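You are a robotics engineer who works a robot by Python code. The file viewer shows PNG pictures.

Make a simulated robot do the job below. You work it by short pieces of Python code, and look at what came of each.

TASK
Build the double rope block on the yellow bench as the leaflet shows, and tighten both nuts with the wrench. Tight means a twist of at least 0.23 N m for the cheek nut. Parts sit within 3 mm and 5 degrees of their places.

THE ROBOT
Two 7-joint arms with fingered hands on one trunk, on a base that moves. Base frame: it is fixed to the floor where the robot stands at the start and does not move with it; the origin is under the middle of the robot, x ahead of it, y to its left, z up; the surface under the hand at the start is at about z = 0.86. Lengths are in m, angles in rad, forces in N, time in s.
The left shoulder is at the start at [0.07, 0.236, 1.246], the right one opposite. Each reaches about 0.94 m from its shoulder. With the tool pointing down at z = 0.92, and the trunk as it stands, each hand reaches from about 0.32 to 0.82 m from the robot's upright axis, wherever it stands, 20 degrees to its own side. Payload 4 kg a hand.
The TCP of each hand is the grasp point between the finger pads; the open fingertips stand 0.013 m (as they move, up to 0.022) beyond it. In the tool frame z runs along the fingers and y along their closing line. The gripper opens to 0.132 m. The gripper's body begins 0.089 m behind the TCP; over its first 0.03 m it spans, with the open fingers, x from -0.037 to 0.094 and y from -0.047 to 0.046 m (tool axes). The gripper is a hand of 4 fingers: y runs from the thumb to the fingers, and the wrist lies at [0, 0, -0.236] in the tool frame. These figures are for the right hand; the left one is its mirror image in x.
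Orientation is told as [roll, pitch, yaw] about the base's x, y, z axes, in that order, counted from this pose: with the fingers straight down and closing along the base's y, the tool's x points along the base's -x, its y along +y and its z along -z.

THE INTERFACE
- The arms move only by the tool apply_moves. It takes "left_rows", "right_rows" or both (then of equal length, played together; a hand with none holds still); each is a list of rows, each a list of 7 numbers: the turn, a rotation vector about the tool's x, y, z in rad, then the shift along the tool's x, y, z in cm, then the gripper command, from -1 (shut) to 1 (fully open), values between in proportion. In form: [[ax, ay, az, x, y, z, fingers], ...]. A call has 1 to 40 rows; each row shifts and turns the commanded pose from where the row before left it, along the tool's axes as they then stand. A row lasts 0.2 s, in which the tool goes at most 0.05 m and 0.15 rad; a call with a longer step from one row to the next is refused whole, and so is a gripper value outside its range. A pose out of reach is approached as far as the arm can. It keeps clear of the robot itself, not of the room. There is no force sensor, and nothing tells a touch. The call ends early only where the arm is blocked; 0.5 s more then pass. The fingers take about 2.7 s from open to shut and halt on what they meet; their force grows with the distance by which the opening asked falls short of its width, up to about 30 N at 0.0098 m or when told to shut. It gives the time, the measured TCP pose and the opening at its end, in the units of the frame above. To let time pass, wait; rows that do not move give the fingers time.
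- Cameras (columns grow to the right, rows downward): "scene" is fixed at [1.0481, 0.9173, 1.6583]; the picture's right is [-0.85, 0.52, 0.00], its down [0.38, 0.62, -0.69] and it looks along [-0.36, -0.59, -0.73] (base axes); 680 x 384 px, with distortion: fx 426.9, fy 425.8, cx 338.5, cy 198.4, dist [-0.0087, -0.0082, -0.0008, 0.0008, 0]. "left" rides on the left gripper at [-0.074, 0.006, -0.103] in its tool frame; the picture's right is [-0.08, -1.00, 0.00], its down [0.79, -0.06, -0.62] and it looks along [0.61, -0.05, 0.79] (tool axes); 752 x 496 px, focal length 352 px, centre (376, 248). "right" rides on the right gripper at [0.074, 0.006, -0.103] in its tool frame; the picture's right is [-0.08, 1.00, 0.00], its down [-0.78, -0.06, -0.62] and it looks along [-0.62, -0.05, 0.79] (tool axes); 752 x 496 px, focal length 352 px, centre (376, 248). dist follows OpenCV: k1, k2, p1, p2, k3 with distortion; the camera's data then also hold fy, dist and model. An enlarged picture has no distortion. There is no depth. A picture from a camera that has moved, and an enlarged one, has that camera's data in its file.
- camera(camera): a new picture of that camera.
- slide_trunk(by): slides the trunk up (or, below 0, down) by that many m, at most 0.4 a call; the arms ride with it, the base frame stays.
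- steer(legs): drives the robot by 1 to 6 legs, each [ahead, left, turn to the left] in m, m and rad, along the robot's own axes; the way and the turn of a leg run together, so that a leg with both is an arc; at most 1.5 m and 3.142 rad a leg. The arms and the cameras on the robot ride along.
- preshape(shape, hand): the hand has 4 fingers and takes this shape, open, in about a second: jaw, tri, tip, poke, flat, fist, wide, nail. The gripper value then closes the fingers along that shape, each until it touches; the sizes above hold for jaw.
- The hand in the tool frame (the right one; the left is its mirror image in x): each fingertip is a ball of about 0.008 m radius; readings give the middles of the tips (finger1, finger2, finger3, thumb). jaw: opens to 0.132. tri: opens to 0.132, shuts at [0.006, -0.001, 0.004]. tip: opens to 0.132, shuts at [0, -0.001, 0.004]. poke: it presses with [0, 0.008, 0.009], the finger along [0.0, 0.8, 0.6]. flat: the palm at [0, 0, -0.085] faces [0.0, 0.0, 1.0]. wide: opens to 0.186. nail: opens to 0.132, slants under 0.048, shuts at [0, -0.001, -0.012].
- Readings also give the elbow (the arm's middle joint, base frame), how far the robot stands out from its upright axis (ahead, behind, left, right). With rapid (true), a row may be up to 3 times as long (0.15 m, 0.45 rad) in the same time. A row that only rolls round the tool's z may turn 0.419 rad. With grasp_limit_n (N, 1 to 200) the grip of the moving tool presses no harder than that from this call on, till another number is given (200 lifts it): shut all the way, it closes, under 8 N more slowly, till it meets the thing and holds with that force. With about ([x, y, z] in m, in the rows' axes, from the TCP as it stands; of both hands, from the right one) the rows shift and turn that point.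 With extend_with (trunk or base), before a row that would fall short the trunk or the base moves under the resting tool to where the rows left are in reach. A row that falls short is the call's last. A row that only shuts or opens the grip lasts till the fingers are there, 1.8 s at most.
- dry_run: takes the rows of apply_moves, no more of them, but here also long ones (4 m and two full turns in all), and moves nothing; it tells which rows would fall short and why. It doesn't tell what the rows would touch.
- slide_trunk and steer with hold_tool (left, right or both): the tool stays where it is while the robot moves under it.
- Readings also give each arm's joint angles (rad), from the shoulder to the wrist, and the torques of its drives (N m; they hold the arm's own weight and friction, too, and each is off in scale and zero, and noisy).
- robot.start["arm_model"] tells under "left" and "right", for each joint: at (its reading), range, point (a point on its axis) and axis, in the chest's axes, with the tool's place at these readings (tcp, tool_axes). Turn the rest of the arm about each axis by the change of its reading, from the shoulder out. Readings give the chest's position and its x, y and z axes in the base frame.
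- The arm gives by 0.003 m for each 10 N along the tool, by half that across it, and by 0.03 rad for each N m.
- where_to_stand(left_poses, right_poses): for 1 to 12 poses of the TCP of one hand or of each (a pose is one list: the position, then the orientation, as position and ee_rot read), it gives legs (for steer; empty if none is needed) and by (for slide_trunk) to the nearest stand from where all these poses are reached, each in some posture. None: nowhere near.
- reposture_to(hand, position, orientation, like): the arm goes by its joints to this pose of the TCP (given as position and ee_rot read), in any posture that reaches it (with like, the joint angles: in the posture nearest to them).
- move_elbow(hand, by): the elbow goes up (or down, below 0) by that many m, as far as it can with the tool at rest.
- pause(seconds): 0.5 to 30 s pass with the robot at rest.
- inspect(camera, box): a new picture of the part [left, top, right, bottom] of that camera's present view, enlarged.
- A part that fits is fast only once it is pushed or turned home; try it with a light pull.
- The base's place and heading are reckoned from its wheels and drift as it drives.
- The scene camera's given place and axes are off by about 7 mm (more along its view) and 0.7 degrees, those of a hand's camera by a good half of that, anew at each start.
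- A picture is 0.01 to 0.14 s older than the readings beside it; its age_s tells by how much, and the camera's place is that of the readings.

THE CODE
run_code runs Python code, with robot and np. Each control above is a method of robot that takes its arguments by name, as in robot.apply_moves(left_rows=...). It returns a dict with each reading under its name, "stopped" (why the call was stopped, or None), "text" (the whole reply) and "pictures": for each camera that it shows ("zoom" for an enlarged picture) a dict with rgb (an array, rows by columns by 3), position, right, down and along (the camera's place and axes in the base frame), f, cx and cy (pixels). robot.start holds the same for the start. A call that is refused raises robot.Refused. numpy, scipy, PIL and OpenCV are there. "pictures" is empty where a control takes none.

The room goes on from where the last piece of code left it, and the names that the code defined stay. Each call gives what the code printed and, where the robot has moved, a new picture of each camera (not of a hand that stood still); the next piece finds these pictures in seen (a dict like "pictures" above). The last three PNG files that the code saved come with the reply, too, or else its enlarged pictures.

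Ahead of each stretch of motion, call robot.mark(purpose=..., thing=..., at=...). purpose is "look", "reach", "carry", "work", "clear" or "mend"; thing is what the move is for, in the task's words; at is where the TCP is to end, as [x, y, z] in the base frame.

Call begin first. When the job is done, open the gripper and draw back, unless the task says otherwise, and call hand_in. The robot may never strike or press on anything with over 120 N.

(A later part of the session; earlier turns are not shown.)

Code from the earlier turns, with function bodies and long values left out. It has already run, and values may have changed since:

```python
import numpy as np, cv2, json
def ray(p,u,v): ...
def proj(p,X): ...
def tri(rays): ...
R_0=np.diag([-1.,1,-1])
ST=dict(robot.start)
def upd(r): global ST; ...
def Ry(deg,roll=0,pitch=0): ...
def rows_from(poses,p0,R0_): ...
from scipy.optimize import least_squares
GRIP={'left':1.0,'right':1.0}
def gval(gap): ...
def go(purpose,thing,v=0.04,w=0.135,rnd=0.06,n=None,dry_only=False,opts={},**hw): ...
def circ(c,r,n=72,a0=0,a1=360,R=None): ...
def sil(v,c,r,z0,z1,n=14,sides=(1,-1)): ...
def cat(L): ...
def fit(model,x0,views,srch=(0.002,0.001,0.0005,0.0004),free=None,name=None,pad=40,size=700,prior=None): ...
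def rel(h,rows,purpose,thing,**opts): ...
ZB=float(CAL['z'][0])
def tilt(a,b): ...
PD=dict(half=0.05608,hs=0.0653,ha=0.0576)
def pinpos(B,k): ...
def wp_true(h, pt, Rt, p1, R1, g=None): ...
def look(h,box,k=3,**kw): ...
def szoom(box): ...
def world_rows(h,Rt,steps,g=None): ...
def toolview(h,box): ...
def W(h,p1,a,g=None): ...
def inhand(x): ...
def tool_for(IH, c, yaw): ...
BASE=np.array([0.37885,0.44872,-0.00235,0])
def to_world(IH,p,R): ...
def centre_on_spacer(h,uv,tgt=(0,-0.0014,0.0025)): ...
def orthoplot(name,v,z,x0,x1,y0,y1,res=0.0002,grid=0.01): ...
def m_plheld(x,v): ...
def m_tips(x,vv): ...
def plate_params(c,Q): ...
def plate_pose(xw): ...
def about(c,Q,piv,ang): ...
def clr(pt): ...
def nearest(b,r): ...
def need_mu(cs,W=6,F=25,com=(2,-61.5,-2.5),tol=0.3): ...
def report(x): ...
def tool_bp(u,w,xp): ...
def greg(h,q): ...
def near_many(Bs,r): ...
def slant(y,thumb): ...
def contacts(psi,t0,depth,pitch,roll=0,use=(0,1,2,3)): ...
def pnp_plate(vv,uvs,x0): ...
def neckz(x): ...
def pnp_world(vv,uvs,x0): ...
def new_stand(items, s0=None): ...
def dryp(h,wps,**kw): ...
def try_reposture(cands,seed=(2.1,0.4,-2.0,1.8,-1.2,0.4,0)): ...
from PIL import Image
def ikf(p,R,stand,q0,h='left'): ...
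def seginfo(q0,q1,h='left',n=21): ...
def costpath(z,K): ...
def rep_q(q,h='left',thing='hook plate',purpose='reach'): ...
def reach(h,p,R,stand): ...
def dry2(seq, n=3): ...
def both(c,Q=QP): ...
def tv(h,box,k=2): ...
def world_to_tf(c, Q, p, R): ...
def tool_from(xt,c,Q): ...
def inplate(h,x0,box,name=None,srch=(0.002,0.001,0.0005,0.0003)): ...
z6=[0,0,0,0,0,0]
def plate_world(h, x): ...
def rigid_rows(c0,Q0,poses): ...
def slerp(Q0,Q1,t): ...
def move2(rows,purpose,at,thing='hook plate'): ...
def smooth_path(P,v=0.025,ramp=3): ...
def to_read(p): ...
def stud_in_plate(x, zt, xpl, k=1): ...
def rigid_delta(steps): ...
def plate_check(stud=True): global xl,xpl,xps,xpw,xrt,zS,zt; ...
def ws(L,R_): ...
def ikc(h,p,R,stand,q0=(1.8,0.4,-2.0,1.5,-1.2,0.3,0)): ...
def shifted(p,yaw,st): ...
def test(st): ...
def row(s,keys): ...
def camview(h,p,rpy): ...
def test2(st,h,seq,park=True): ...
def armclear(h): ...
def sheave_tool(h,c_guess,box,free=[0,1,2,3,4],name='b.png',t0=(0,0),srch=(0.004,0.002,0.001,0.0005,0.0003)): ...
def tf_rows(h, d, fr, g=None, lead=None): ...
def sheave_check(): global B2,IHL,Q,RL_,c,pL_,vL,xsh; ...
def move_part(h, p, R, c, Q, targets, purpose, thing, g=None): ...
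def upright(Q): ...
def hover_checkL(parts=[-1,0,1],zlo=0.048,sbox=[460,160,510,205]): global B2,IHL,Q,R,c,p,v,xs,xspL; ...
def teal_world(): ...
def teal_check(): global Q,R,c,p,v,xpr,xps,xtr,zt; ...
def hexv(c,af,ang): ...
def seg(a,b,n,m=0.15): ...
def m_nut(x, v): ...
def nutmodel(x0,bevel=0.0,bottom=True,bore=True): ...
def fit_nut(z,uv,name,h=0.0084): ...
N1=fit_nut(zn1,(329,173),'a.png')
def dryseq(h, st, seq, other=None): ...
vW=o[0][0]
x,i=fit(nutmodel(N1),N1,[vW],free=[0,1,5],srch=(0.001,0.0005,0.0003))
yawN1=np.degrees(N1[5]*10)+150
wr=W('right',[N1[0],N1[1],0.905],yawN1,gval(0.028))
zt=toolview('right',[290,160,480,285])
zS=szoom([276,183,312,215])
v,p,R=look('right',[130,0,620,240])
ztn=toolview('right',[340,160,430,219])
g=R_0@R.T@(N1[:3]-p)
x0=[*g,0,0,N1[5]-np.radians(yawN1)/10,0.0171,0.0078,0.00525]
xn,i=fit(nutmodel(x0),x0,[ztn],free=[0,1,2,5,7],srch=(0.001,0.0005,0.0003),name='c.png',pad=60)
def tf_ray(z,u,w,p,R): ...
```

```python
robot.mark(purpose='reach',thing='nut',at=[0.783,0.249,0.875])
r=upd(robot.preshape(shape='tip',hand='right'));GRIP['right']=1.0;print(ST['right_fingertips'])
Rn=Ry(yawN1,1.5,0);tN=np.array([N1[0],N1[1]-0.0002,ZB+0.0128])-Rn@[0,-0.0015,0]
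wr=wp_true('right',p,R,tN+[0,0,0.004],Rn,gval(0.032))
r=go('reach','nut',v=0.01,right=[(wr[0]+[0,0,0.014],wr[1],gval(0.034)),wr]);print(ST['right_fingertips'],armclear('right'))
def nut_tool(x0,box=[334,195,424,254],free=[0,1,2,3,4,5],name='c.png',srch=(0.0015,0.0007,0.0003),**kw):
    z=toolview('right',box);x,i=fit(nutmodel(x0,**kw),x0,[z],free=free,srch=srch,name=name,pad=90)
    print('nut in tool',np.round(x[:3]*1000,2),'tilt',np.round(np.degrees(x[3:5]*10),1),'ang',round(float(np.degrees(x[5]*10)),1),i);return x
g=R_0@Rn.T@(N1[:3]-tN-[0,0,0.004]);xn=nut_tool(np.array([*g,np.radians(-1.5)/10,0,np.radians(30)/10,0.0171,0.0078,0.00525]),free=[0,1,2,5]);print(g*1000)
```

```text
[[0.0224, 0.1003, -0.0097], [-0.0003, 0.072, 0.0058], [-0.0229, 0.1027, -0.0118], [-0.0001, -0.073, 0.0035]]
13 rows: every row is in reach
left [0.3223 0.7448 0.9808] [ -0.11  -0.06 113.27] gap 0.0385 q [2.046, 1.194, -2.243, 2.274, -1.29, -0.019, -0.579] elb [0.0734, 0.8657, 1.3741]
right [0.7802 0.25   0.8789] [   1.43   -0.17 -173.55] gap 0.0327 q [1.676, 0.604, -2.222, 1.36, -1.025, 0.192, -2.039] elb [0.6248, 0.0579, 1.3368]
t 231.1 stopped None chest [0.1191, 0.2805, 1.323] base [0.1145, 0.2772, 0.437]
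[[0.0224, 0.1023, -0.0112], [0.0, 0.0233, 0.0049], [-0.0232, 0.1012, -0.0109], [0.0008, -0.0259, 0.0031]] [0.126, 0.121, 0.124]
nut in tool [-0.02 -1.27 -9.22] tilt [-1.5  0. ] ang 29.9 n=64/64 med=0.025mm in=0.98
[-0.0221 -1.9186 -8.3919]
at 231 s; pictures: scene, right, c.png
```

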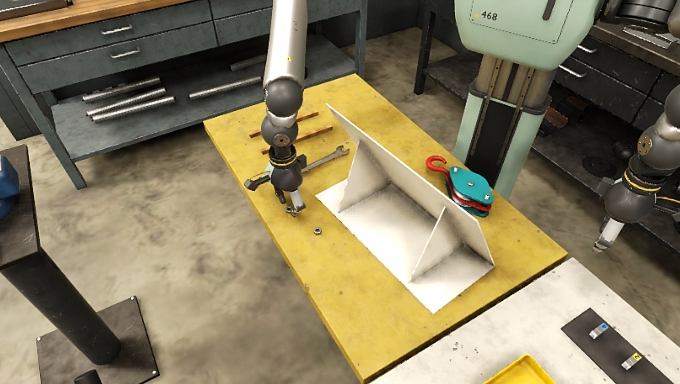

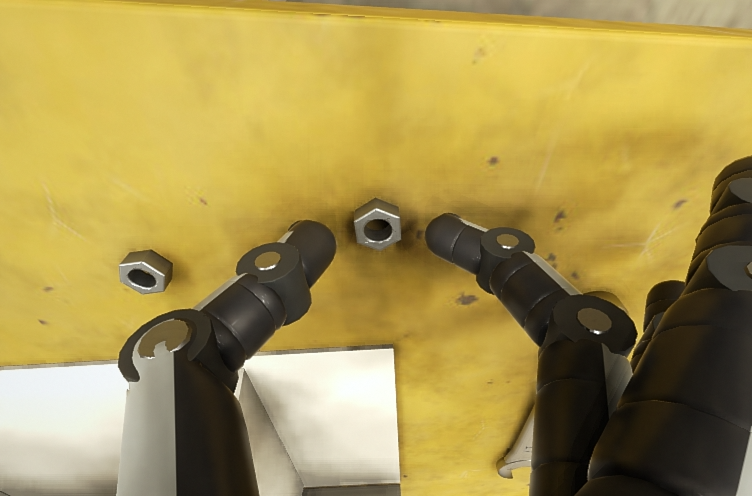

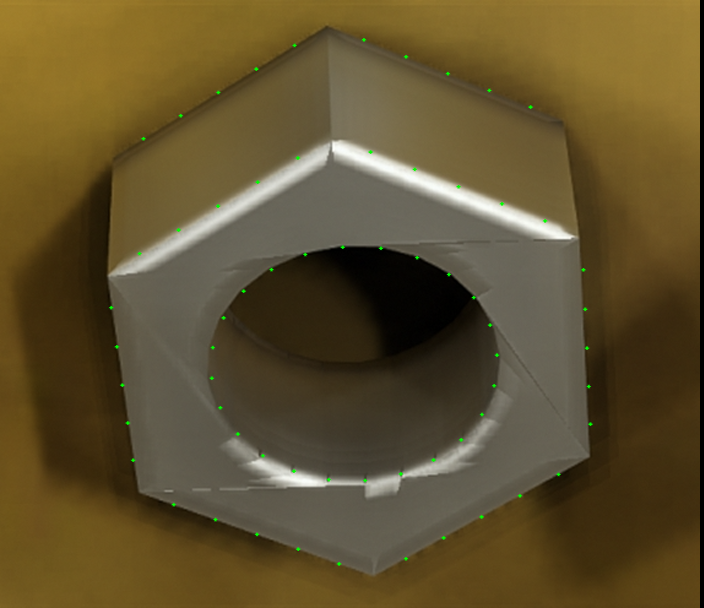

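```python
rows=world_rows('right',Rn,[[0,0,-0.003],[0,0,-0.002]])+[z6+[-1]]
r=rel('right',rows,'reach','nut',grasp_limit_n=5)
xn[2]+=0.005;xn=nut_tool(xn,box=[334,205,424,264],name='a.png')
r=rel('right',[z6+[-1]]*2+world_rows('right',Rn,[[0,0,0.003],[0,0,0.007]],-1),'carry','nut')
xn=nut_tool(xn,box=[334,205,424,264])
Image.fromarray(szoom([276,188,312,215])['rgb']).save('b.png')
```

```text
left [0.3221 0.7449 0.9808] [ -0.11  -0.06 113.27] gap 0.0385 q [2.046, 1.194, -2.243, 2.274, -1.288, -0.019, -0.579] elb [0.0734, 0.8657, 1.3741]
right [0.7803 0.2499 0.8754] [   1.43   -0.17 -173.55] gap 0.011 q [1.665, 0.602, -2.224, 1.351, -1.019, 0.19, -2.042] elb [0.6236, 0.0605, 1.3304]
t 233.6 stopped None chest [0.1187, 0.2806, 1.323] base [0.1145, 0.2772, 0.437]
[[0.0234, 0.0933, -0.005], [-0.0001, 0.0133, 0.0055], [-0.0235, 0.0916, -0.0042], [-0.0003, -0.0164, 0.0031]]
nut in tool [ 0.35 -0.34 -5.26] tilt [-1.8 -0.4] ang 29.8 n=51/64 med=0.022mm in=1.00
left [0.3223 0.7448 0.9808] [ -0.11  -0.06 113.27] gap 0.0385 q [2.046, 1.194, -2.243, 2.274, -1.29, -0.019, -0.579] elb [0.0734, 0.8657, 1.3741]
right [0.7804 0.2493 0.8857] [   1.43   -0.17 -173.55] gap 0.0062 q [1.684, 0.609, -2.22, 1.367, -1.035, 0.194, -2.039] elb [0.621, 0.0597, 1.3386]
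t 234.9 stopped None chest [0.1191, 0.2805, 1.323] base [0.1145, 0.2772, 0.437]
[[0.0233, 0.0843, 0.0009], [-0.0001, 0.0063, 0.003], [-0.0238, 0.0832, 0.0008], [-0.0002, -0.0095, 0.0014]]
nut in tool [ 2.3  -2.46 -8.67] tilt [ 3.2 -2.6] ang 26.8 n=19/64 med=0.038mm in=0.89
at 235 s; pictures: scene, right, a.png, c.png, b.png
```

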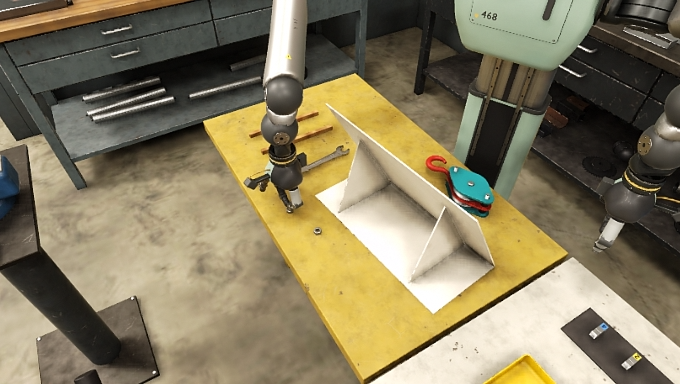

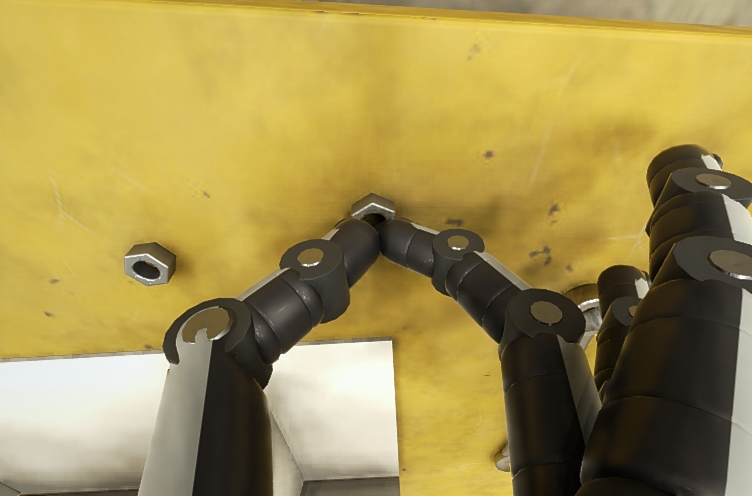

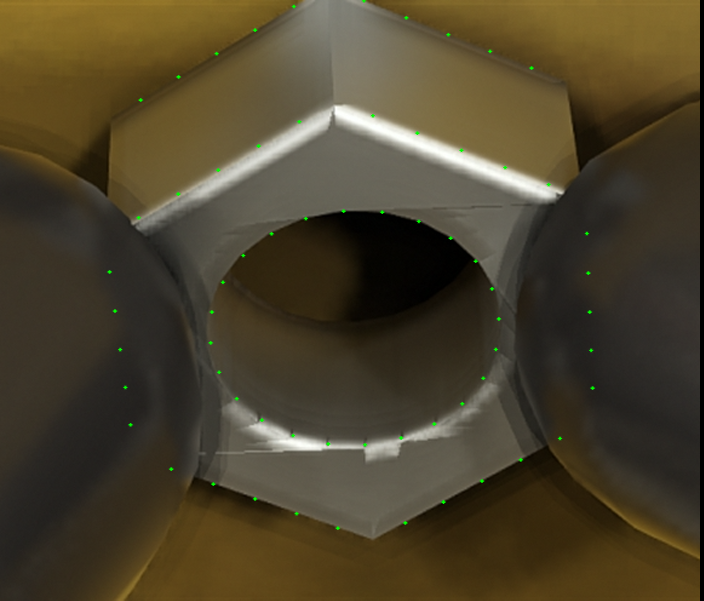

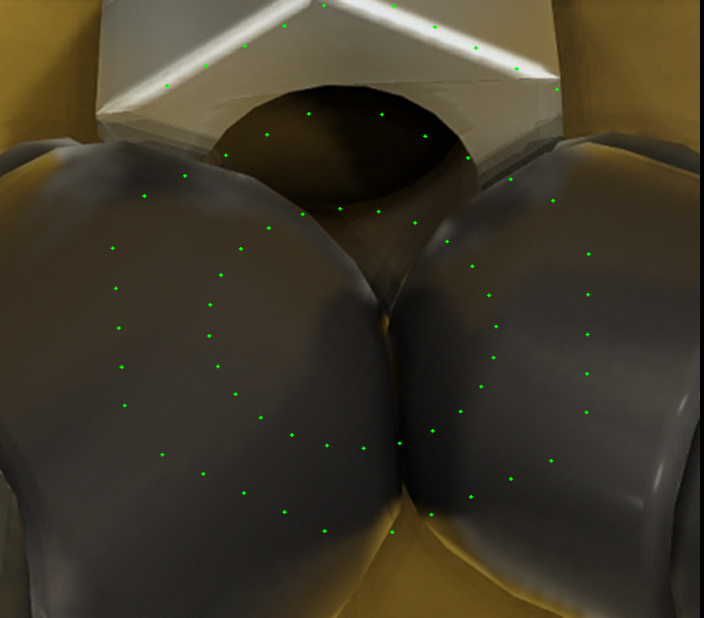

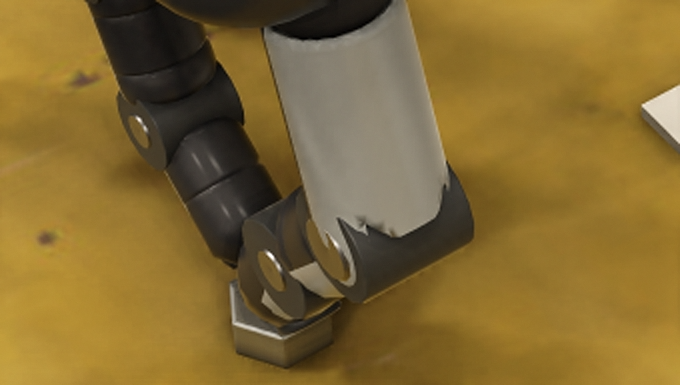

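```python
robot.mark(purpose='mend',thing='nut',at=[0.783,0.249,0.886])
r=upd(robot.preshape(shape='nail',hand='right'));GRIP['right']=1.0;print(ST['right_fingertips'])
r=rel('right',[z6+[gval(0.028)]],'mend','nut')
x0=xn.copy();x0[:6]=[0.0003,-0.001,-0.0155,np.radians(-1.5)/10,0,np.radians(30)/10]
xn=nut_tool(x0,box=[334,180,424,239],free=[0,1,2,5],srch=(0.003,0.0015,0.0007,0.0003))
```

```text
[[0.0234, 0.104, -0.0121], [-0.0002, 0.0724, 0.0064], [-0.0234, 0.1019, -0.0122], [-0.0003, -0.0682, 0.0075]]
left [0.3223 0.7448 0.9808] [ -0.11  -0.06 113.27] gap 0.0385 q [2.046, 1.194, -2.243, 2.274, -1.29, -0.019, -0.579] elb [0.0734, 0.8657, 1.3741]
right [0.7808 0.2495 0.886 ] [   1.43   -0.17 -173.55] gap 0.0292 q [1.684, 0.609, -2.22, 1.367, -1.035, 0.194, -2.039] elb [0.621, 0.0597, 1.3386]
t 238.5 stopped None chest [0.1191, 0.2805, 1.323] base [0.1145, 0.2772, 0.437]
[[0.0231, 0.1029, -0.0126], [-0.0004, 0.0227, -0.0114], [-0.0234, 0.1019, -0.0122], [0.0003, -0.0248, -0.013]]
nut in tool [  0.76  -2.71 -14.2 ] tilt [-1.5  0. ] ang 29.8 n=57/64 med=0.025mm in=1.00
at 239 s; pictures: scene, right, c.png
```

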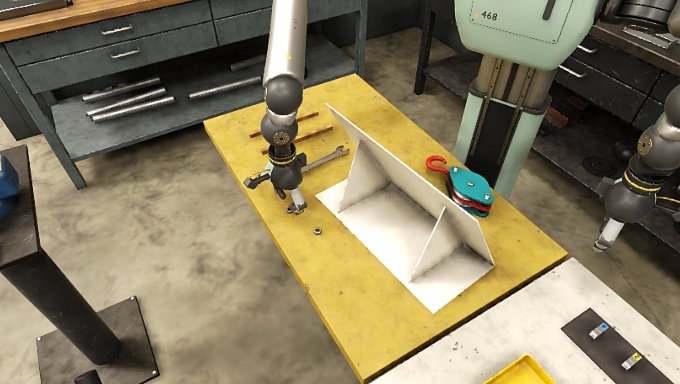

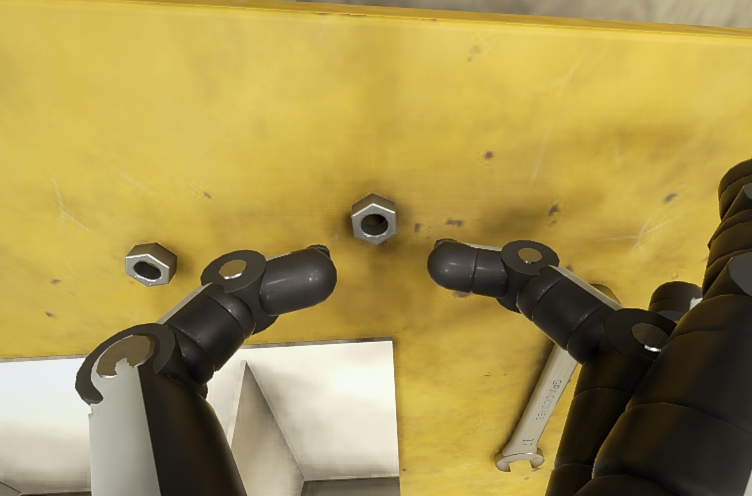

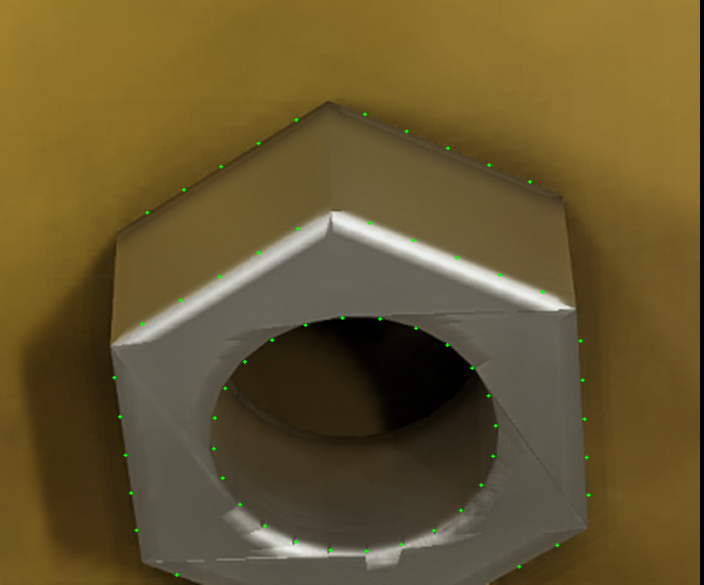

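```python
xn=nut_tool(xn,box=[329,188,419,247],free=[0,1,2,5],srch=(0.001,0.0005,0.0003))
v,p,R=look('right',[130,0,620,240]);cN=p+R@R_0.T@xn[:3];print(cN*1000,(cN[2]-ZB)*1000)
Rn=Ry(yawN1,0,0);tN=np.array([cN[0],cN[1],ZB-0.0035])-Rn@[0,-0.0005,0]
ps=[(np.r_[tN[:2],z],Rn,GRIP['right']) for z in (p[2]-0.006,p[2]-0.015,tN[2]+0.006,tN[2]+0.002,tN[2])]
r=rel('right',rows_from(ps,p,R),'mend','nut')
x0=xn.copy();x0[:6]=[0,-0.0005,0.0115,0,0,np.radians(30)/10];BN=[330,222,425,285]
xn=nut_tool(x0,box=BN,free=[0,1,2,5],srch=(0.002,0.001,0.0005,0.0003))
Image.fromarray(szoom([272,190,312,218])['rgb']).save('b.png');print(ST['right_joint torques'])
```

```text
nut in tool [  0.79  -2.72 -14.23] tilt [-1.5  0. ] ang 29.8 n=64/64 med=0.021mm in=0.98
located n=46 med=0.12mm d= [ 1.07  1.28 -1.09  0.5  -0.46  0.98] sd [0.21 0.23 0.23 1.4  1.46 1.43]
tcp [0.7833 0.2473 0.8839] [   1.49   -0.15 -173.66]
[782.2407 249.554  869.5912] 8.114185919623429
left [0.3223 0.7447 0.9808] [ -0.11  -0.06 113.27] gap 0.0385 q [2.046, 1.194, -2.243, 2.274, -1.29, -0.019, -0.579] elb [0.0734, 0.8657, 1.3741]
right [0.7786 0.2514 0.8583] [   0.29    0.06 -173.55] gap 0.0282 q [1.63, 0.606, -2.218, 1.339, -0.979, 0.176, -2.049] elb [0.6235, 0.0591, 1.3222]
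t 240.0 stopped None chest [0.1191, 0.2804, 1.323] base [0.1145, 0.2772, 0.437]
[[0.0229, 0.1014, -0.0113], [-0.0004, 0.0227, -0.0114], [-0.0231, 0.1029, -0.0131], [0.0004, -0.0243, -0.0126]]
nut in tool [-0.09 -0.15 11.82] tilt [0. 0.] ang 30.1 n=60/64 med=0.046mm in=0.98
[20.74, -2.27, 7.55, 3.43, 0.15, -0.09, -0.21]
at 240 s; pictures: scene, right, c.png, b.png
```

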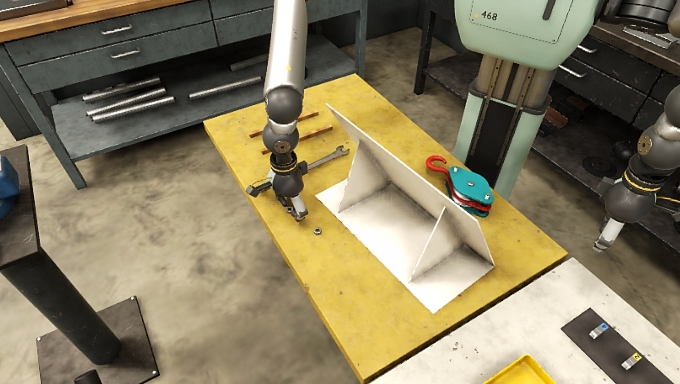

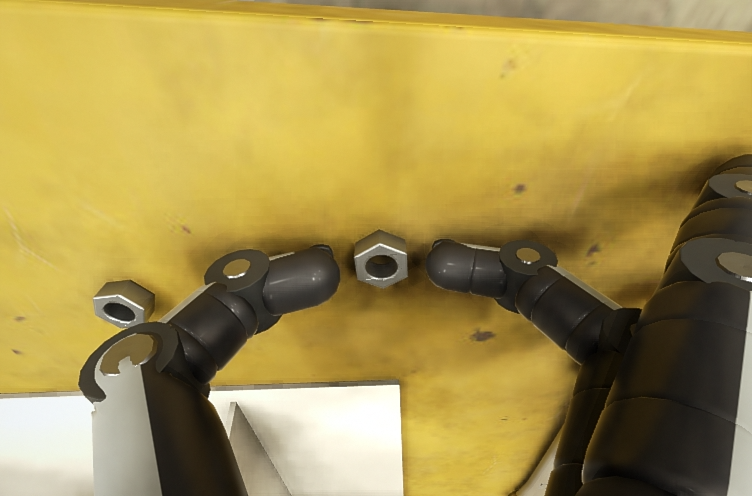

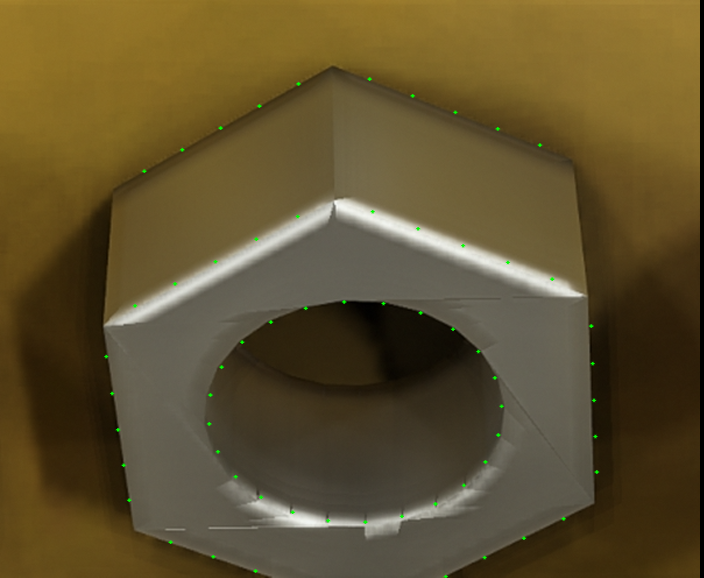

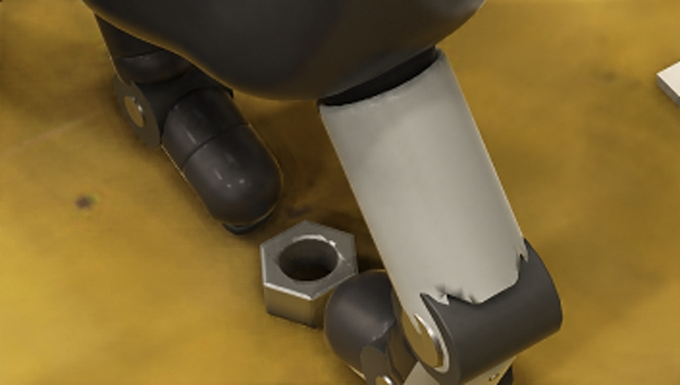

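```python
BN=[330,228,425,291]
r=rel('right',[[0,0,0,0,0,0.15,GRIP['right']],z6+[-1]],'mend','nut',grasp_limit_n=5)
xn=nut_tool(xn,box=BN,srch=(0.002,0.001,0.0005,0.0003))
Image.fromarray(szoom([272,190,312,218])['rgb']).save('b.png');print(ST['right_joint torques'])
```

```text
left [0.3221 0.7446 0.981 ] [ -0.11  -0.06 113.27] gap 0.0385 q [2.046, 1.194, -2.243, 2.274, -1.288, -0.019, -0.579] elb [0.0734, 0.8657, 1.3741]
right [0.78   0.2504 0.8595] [   0.46    0.17 -173.61] gap 0.0132 q [1.63, 0.602, -2.22, 1.335, -0.983, 0.175, -2.047] elb [0.6226, 0.0616, 1.322]
t 241.6 stopped None chest [0.1187, 0.2803, 1.3231] base [0.1145, 0.2772, 0.437]
[[0.0233, 0.0967, -0.0068], [-0.0001, 0.0133, -0.0119], [-0.0234, 0.0972, -0.008], [-0.0004, -0.0184, -0.0139]]
nut in tool [ 0.24 -1.62 13.01] tilt [ 2.7 -0.4] ang 29.3 n=54/64 med=0.025mm in=0.98
[20.27, -2.92, 7.15, 3.68, 0.64, 0.17, -0.12]
at 242 s; pictures: scene, right, c.png, b.png
```

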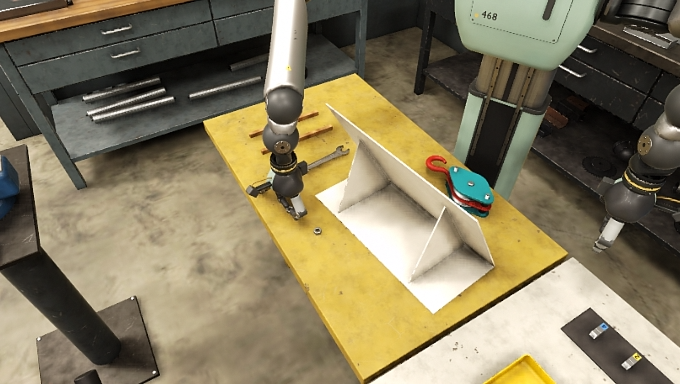

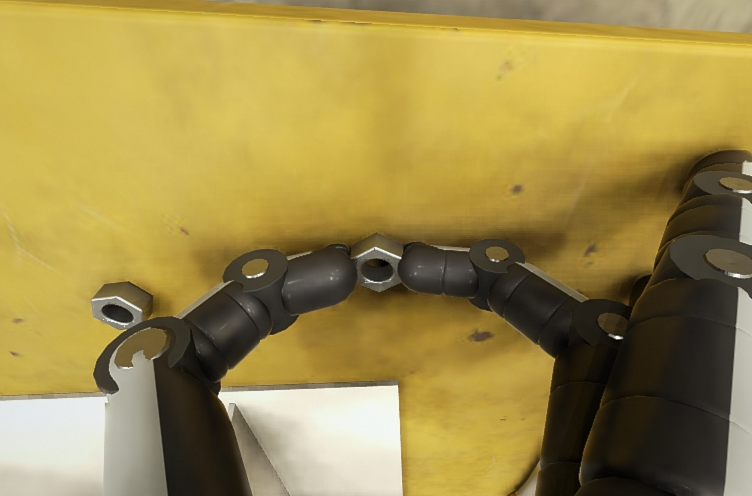

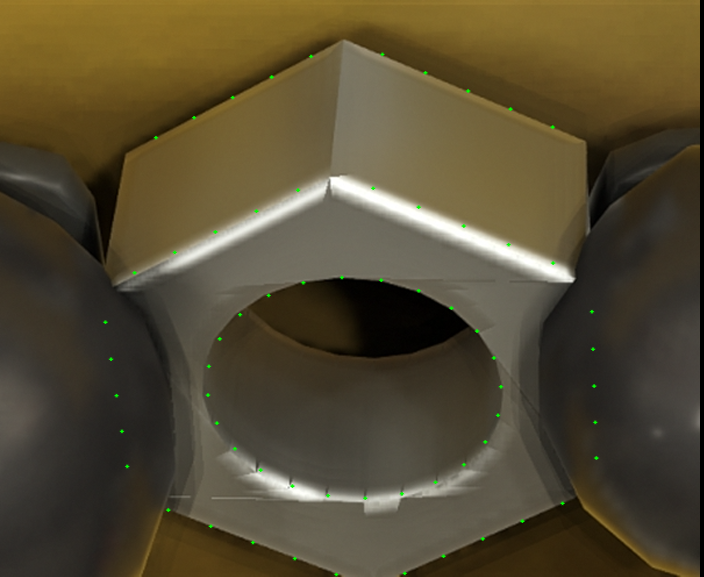

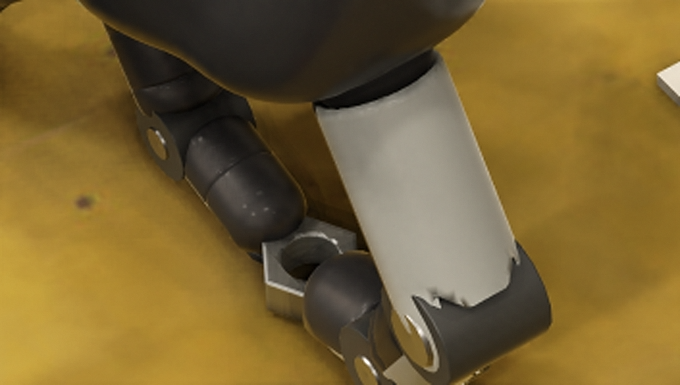

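```python
r=rel('right',[z6+[-1]]+[[0,0,0,0,0,-0.8,-1]]*4,'carry','nut')
xn=nut_tool(xn,box=BN,srch=(0.002,0.001,0.0005,0.0003))
Image.fromarray(szoom([266,180,312,215])['rgb']).save('b.png');print(ST['right_joint torques'])
```

```text
left [0.3223 0.7449 0.9808] [ -0.11  -0.06 113.27] gap 0.0385 q [2.046, 1.194, -2.243, 2.274, -1.29, -0.019, -0.579] elb [0.0734, 0.8657, 1.3741]
right [0.7802 0.2514 0.8903] [   0.17    0.17 -173.55] gap 0.0117 q [1.691, 0.63, -2.204, 1.388, -1.031, 0.187, -2.04] elb [0.6232, 0.0496, 1.3384]
t 243.0 stopped None chest [0.1191, 0.2805, 1.323] base [0.1145, 0.2773, 0.437]
[[0.0231, 0.0911, -0.0031], [0.0003, 0.0141, -0.0108], [-0.0238, 0.0907, -0.0031], [0.0004, -0.0173, -0.0125]]
nut in tool [ 0.4  -1.25 11.8 ] tilt [ 3.2 -0.6] ang 29.6 n=55/64 med=0.025mm in=0.93
[21.51, -2.51, 8.13, 3.42, 0.08, -0.11, -0.22]
at 243 s; pictures: scene, right, c.png, b.png
```

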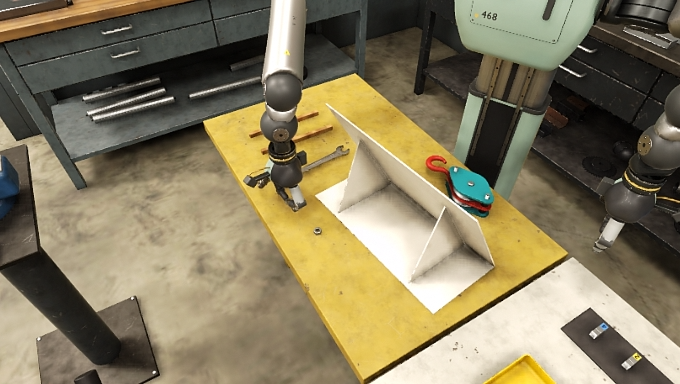

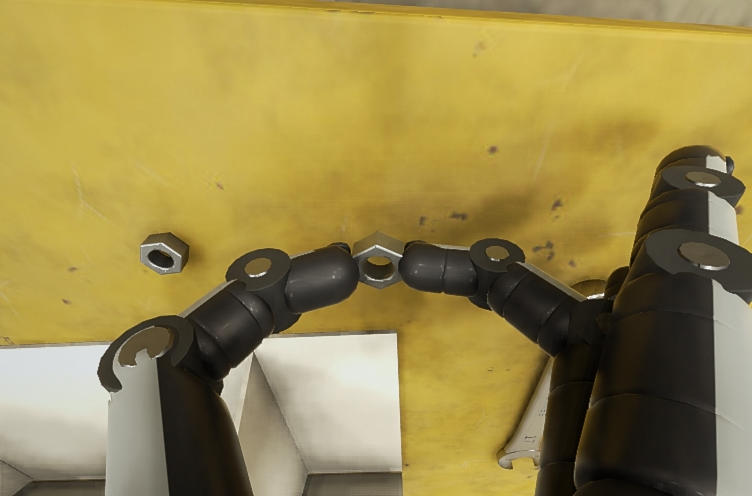

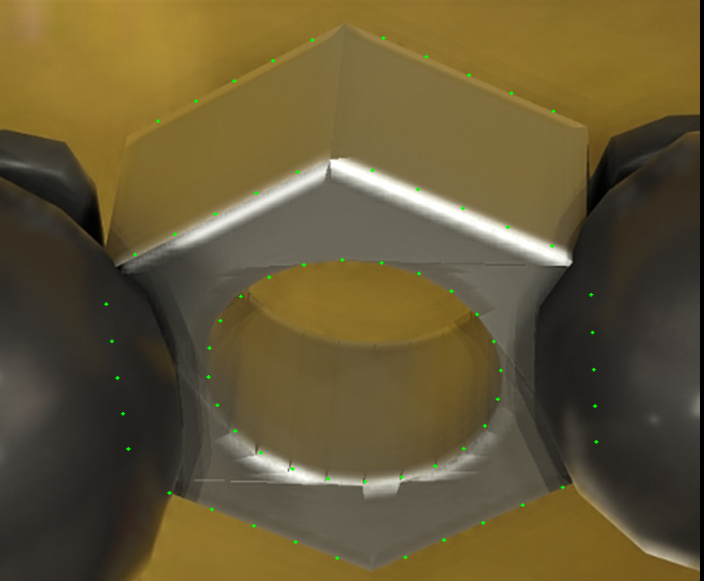

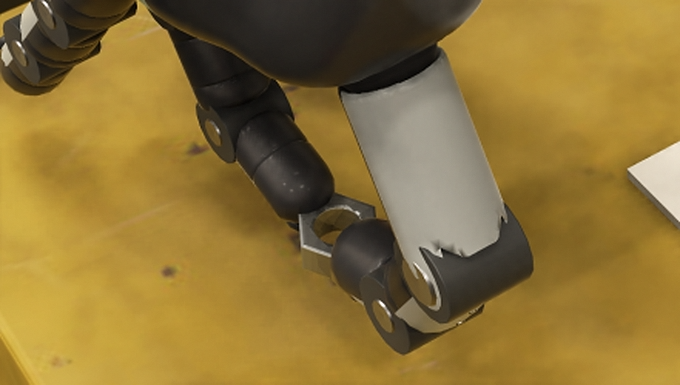

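```python
def nut_ih(x): return R_0@np.array(x[:3]),R_0@tilt(x[3],x[4])
NH=0.0082
pt,Rt=tool_for(nut_ih(xn),[*pinpos(BASE,-1),ZB+PD['hs']+0.007+NH],298);wr=W('right',pt,Rt);wr[1][2]+=360*np.round((298-wr[1][2])/360);print(wr)
r=go('carry','nut',v=0.04,rnd=0.07,right=[(np.array([0.775,0.255,1.19]),190,None),(np.array([0.47,0.37,1.20]),250,None),(wr[0]+[0.005,0,0.09],wr[1],None),wr])
print(ST['right_fingertips'])
xn=nut_tool(xn,box=BN,srch=(0.002,0.001,0.0005,0.0003))
```

```text
(array([0.3749, 0.3948, 0.9301]), array([ -3.2365,   0.5662, 298.1548]), None)
26 rows: every row is in reach
left [0.3211 0.7457 0.9803] [ -0.11  -0.06 113.27] gap 0.0385 q [2.04, 1.189, -2.244, 2.271, -1.285, -0.023, -0.578] elb [0.0782, 0.8666, 1.3747]
right [0.3746 0.3963 0.9297] [ -3.27   0.52 -61.88] gap 0.0107 q [1.881, -0.014, -2.143, 2.236, -0.894, -0.04, -2.641] elb [0.5691, 0.2628, 1.416]
t 249.2 stopped None chest [0.1175, 0.2813, 1.3243] base [0.1145, 0.2772, 0.437]
[[0.0231, 0.0911, -0.0031], [-0.0003, 0.0116, -0.0112], [-0.0238, 0.0907, -0.0031], [0.0004, -0.0173, -0.0125]]
nut in tool [-0.59 -0.68 13.65] tilt [-0.7 -1.6] ang 45.8 n=27/64 med=0.073mm in=0.78
at 249 s; pictures: scene, right, c.png
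```

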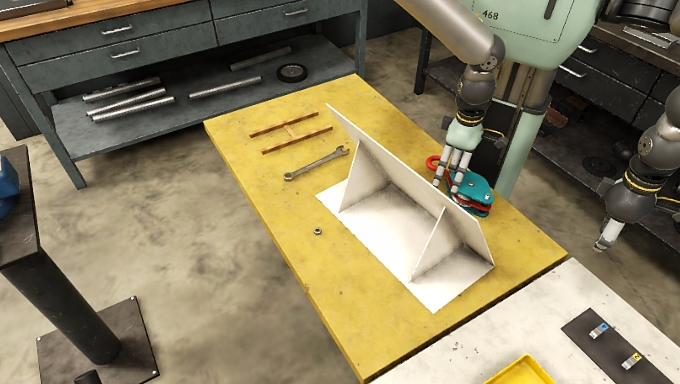

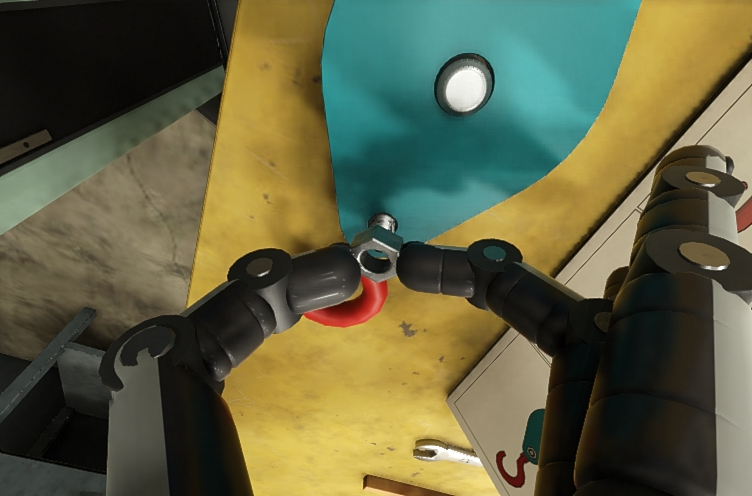

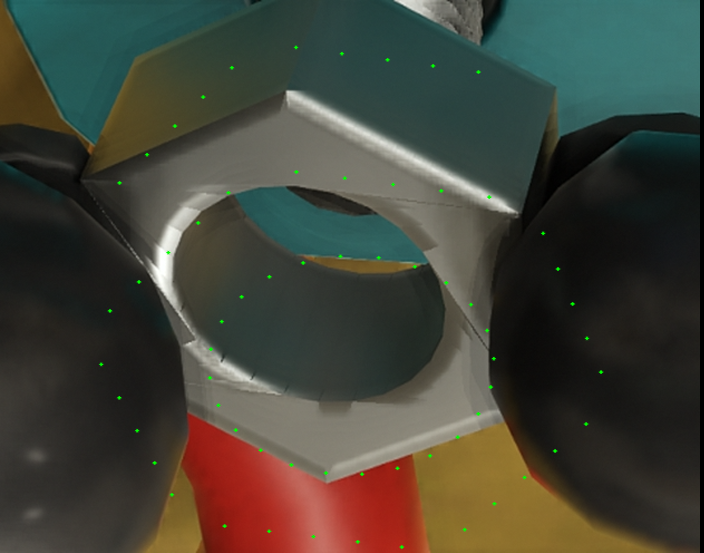

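```python
BN=[325,212,431,282]
z=toolview('right',[320,212,441,292]);Image.fromarray(z['rgb']).save('a.png');zN=z
Image.fromarray(szoom([425,150,485,200])['rgb']).save('b.png');print(robot.camera(camera='right')['t'] if 't' in robot.camera(camera='right') else None)
```

```text
None
at 249 s; pictures: a.png, b.png
```

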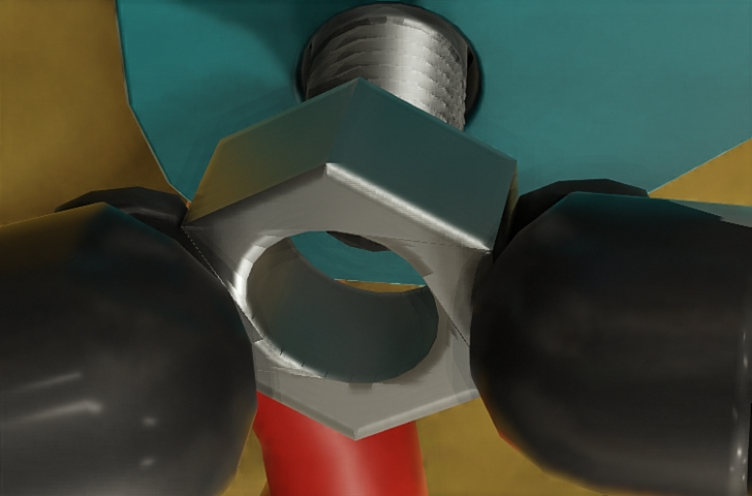

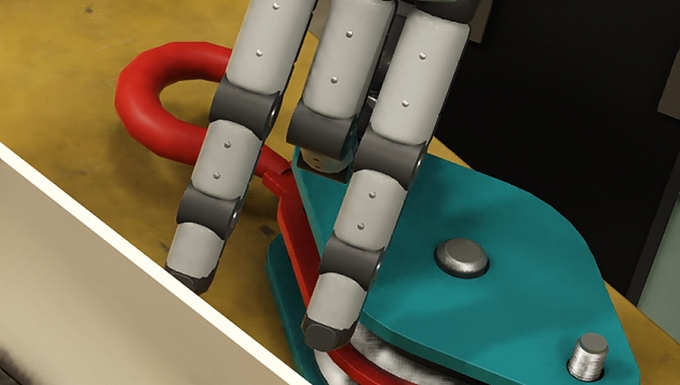

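```python
def nut_pnp(z,pts,x0):
    # pts: {(k,level):(u,v)}, corner k of hexv, level 0 top / 1 bottom
    def f(y):
        x=np.r_[y,x0[6:]];V=hexv([0,0,0],x[6],x[5]*10);Q=tilt(x[3],x[4])
        P=np.array([V[k]-[0,0,l*x[7]] for (k,l) in pts])@Q.T+x[:3];return (proj(z,P)-np.array(list(pts.values()))).ravel()
    s=least_squares(f,x0[:6],x_scale=1e-3);print('pnp rms',np.sqrt(np.mean(s.fun**2)).round(2));return np.r_[s.x,x0[6:]]
x0=np.array([0,-0.001,0.011,0,0,np.radians(30)/10,0.0171,0.0078,0.00525]);V=hexv([0,0,0],0.0171,np.radians(30));print(proj(zN,V+x0[:3]).round(0))
# corners: k=2 is the one at the top of the picture
x1=nut_pnp(zN,{(2,0):(328,163),(2,1):(361,78),(3,0):(181,228),(3,1):(219,141),(1,0):(493,251),(1,1):(517,160),(5,0):(357,440)},x0)
print(x1*1000,np.degrees(x1[3:6]*10))
xn,i=fit(nutmodel(x1),x1,[zN],free=[0,1,2,3,4,5],srch=(0.0005,0.0003),name='c.png',pad=90);print(xn*1000,np.degrees(xn[3:6]*10),i)
v,p,R=look('right',[130,0,620,480]);c,Q=to_world(nut_ih(xn),p,R);bot=c-Q[:,2]*NH;print(bot*1000,pinpos(BASE,-1)*1000,(bot[2]-ZB-PD['hs'])*1000,Q[:,2])
```

```text
[[530. 393.]
 [524. 253.]
 [352. 187.]
 [196. 273.]
 [218. 411.]
 [380. 467.]
 [530. 393.]]
pnp rms 0.91
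[ 0.4721 -2.331   8.2217 21.5786  0.131  52.1969 17.1     7.8     5.25  ] [12.3636  0.0751 29.9066]
[-0.0139 -2.3164  8.7293 20.3827 -0.8579 51.31   17.1     7.8     5.25  ] [11.6784 -0.4915 29.3985] n=55/64 med=0.027mm in=0.95
located n=1158 med=0.13mm d= [ 0.73 -1.01 -0.26 -0.31 -0.52  2.46] sd [0.08 0.06 0.09 0.16 0.15 0.18]
tcp [0.3772 0.3944 0.9294] [ -3.18   0.58 -61.89]
[376.7319 394.0319 930.1216] [377.547  392.6406] 3.344581337785396 [-0.1297 -0.071   0.989 ]
at 249 s; pictures: c.png
```

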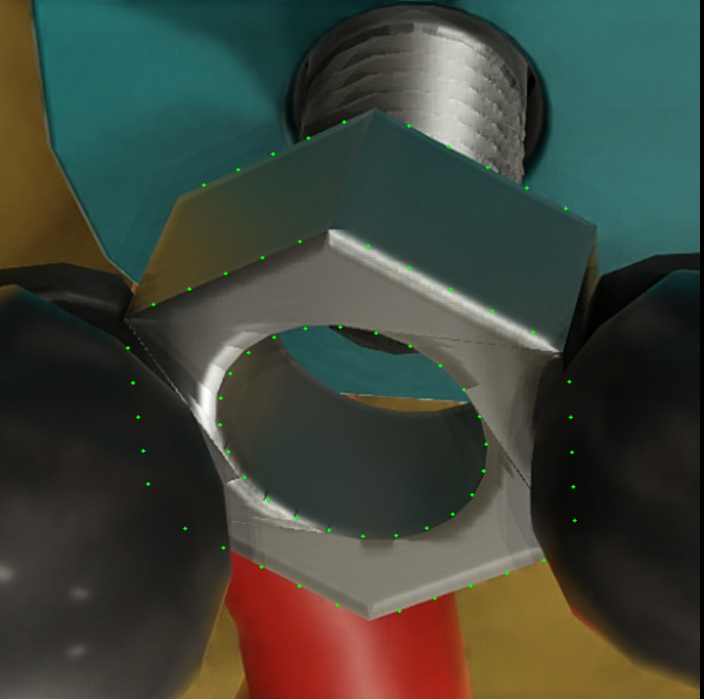

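```python
Qu=upright(Q);tg=np.r_[pinpos(BASE,-1),ZB+PD['hs']+0.002+NH]
r=move_part('right',p,R,c,Q,[(c+(tg-c)*t,slerp(Q,Qu,t)) for t in (0.4,0.8,1)],'carry','nut')
BN=[320,212,441,292]
def nut_state(k=-1,lookbox=[130,0,620,480],**kw):
    global xn,v,p,R,c,Q,bot
    xn=nut_tool(xn,box=BN,**kw)
    v,p,R=look('right',lookbox);c,Q=to_world(nut_ih(xn),p,R);bot=c-Q[:,2]*NH
    print('offset',np.round((bot[:2]-pinpos(BASE,k))*1000,2),'bottom over bench',round((bot[2]-ZB)*1000,2),'tilt',np.round(np.degrees(Q[:2,2]),1))
nut_state()
```

```text
left [0.3211 0.7458 0.9802] [ -0.11  -0.06 113.27] gap 0.0385 q [2.04, 1.19, -2.244, 2.271, -1.285, -0.023, -0.579] elb [0.0794, 0.8656, 1.3775]
right [0.374  0.3945 0.9266] [-11.75   0.34 -61.88] gap 0.0107 q [1.852, 0.045, -2.155, 2.15, -0.86, 0.133, -2.763] elb [0.5822, 0.2475, 1.4057]
t 250.1 stopped None chest [0.1177, 0.2814, 1.3243] base [0.1145, 0.2772, 0.437]
[[0.0231, 0.0911, -0.0031], [-0.0003, 0.0116, -0.0112], [-0.0238, 0.0907, -0.0031], [0.0004, -0.0173, -0.0125]]
nut in tool [-0.11 -2.32  8.86] tilt [11.8 -0.1] ang 29.5 n=54/64 med=0.024mm in=0.96
located n=1242 med=0.13mm d= [ 0.87  0.19 -1.07 -0.13 -0.18  1.05] sd [0.07 0.06 0.07 0.12 0.14 0.16]
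tcp [0.3777 0.392  0.9278] [-11.76   0.46 -61.99]
offset [-0.28 -0.82] bottom over bench 67.3 tilt [ 0.1 -0.3]
at 250 s; pictures: scene, right, c.png
```

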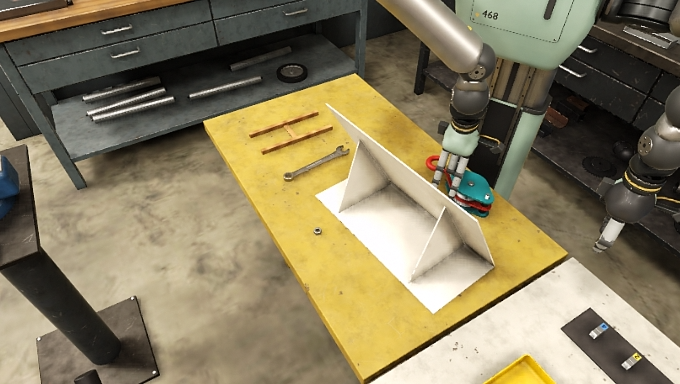

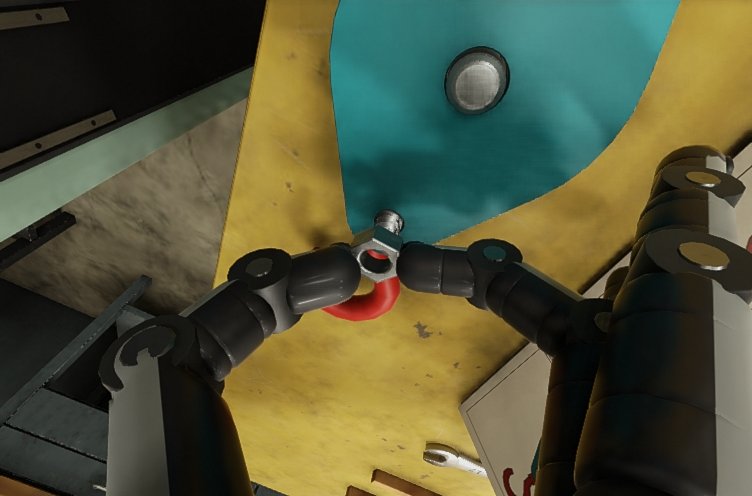

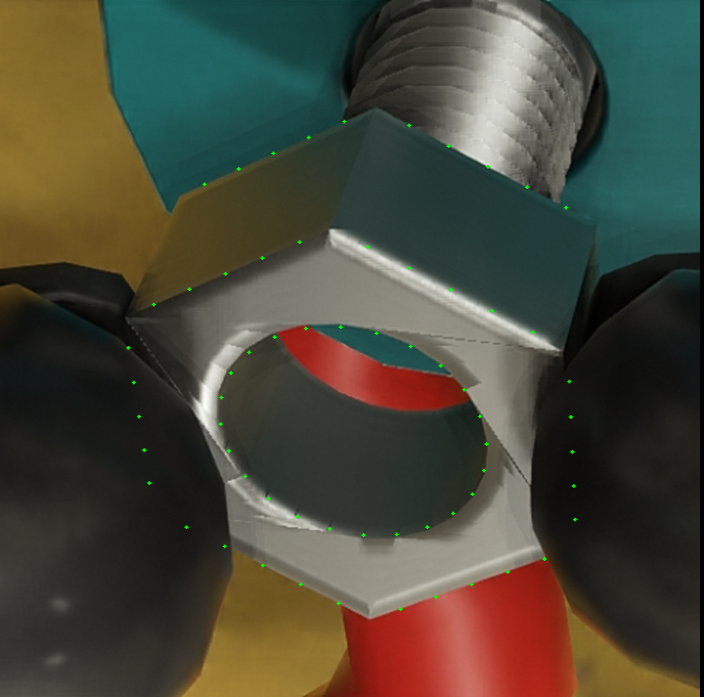

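```python
def m_pins(k):
    def m(x,v):
        cs=[*pinpos(x,k),ZB+x[3]+PD['hs']];ca=[x[0],x[1],ZB+x[3]+PD['ha']]
        return cat([circ(ca,0.0059,24),sil(v,cs,0.00493,ZB+x[3]+0.0535,ZB+x[3]+0.058,8)])
    return m
B2,i=fit(m_pins(-1),BASE,[v],free=[0,1,2],prior=[.002,.002,.0002],srch=(0.001,0.0005,0.0003),name='b.png');print(B2*1000,i,(bot[:2]-pinpos(B2,-1))*1000)
```

```text
[378.9331 448.7452  -2.5233   0.    ] n=36/40 med=0.043mm in=0.92 [-0.2558 -0.865 ]
at 250 s; pictures: b.png
```

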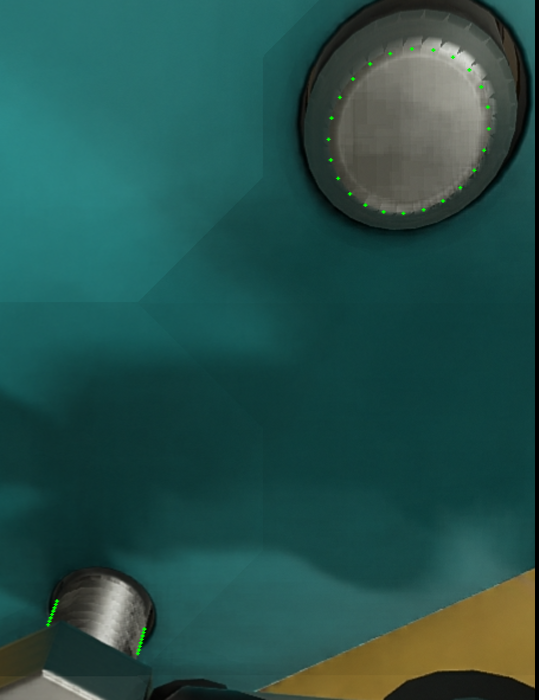

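```python
c1=c+[0.00025,0.0008,0]
r=move_part('right',p,R,c,Q,[(c1-[0,0,z],Q) for z in (0.0005,0.002,0.0038,0.0053)],'carry','nut')
nut_state();print(ST['right_joint torques'])
```

```text
left [0.3211 0.7459 0.9802] [ -0.11  -0.06 113.27] gap 0.0385 q [2.04, 1.189, -2.244, 2.271, -1.285, -0.023, -0.578] elb [0.0793, 0.8664, 1.3761]
right [0.376  0.3935 0.9224] [-11.8    0.46 -61.82] gap 0.0108 q [1.84, 0.04, -2.164, 2.14, -0.857, 0.122, -2.77] elb [0.5821, 0.2473, 1.4025]
t 251.3 stopped None chest [0.1177, 0.2816, 1.3243] base [0.1145, 0.2773, 0.437]
[[0.0231, 0.0911, -0.0031], [-0.0003, 0.0116, -0.0112], [-0.0238, 0.0907, -0.0031], [0.0004, -0.0173, -0.0125]]
nut in tool [-0.66 -2.11  8.29] tilt [11.1 -0.1] ang 29.4 n=53/64 med=0.032mm in=0.98
located n=1256 med=0.13mm d= [ 1.88 -0.51 -0.76  1.5   0.28  1.41] sd [0.08 0.06 0.08 0.13 0.14 0.17]
tcp [0.378  0.3929 0.9224] [-11.66   0.51 -61.94]
offset [-0.28  0.62] bottom over bench 61.3 tilt [ 0.7 -0.1]
[15.35, 1.2, 6.17, 5.67, -0.1, 0.13, -0.21]
at 251 s; pictures: scene, right, c.png
```

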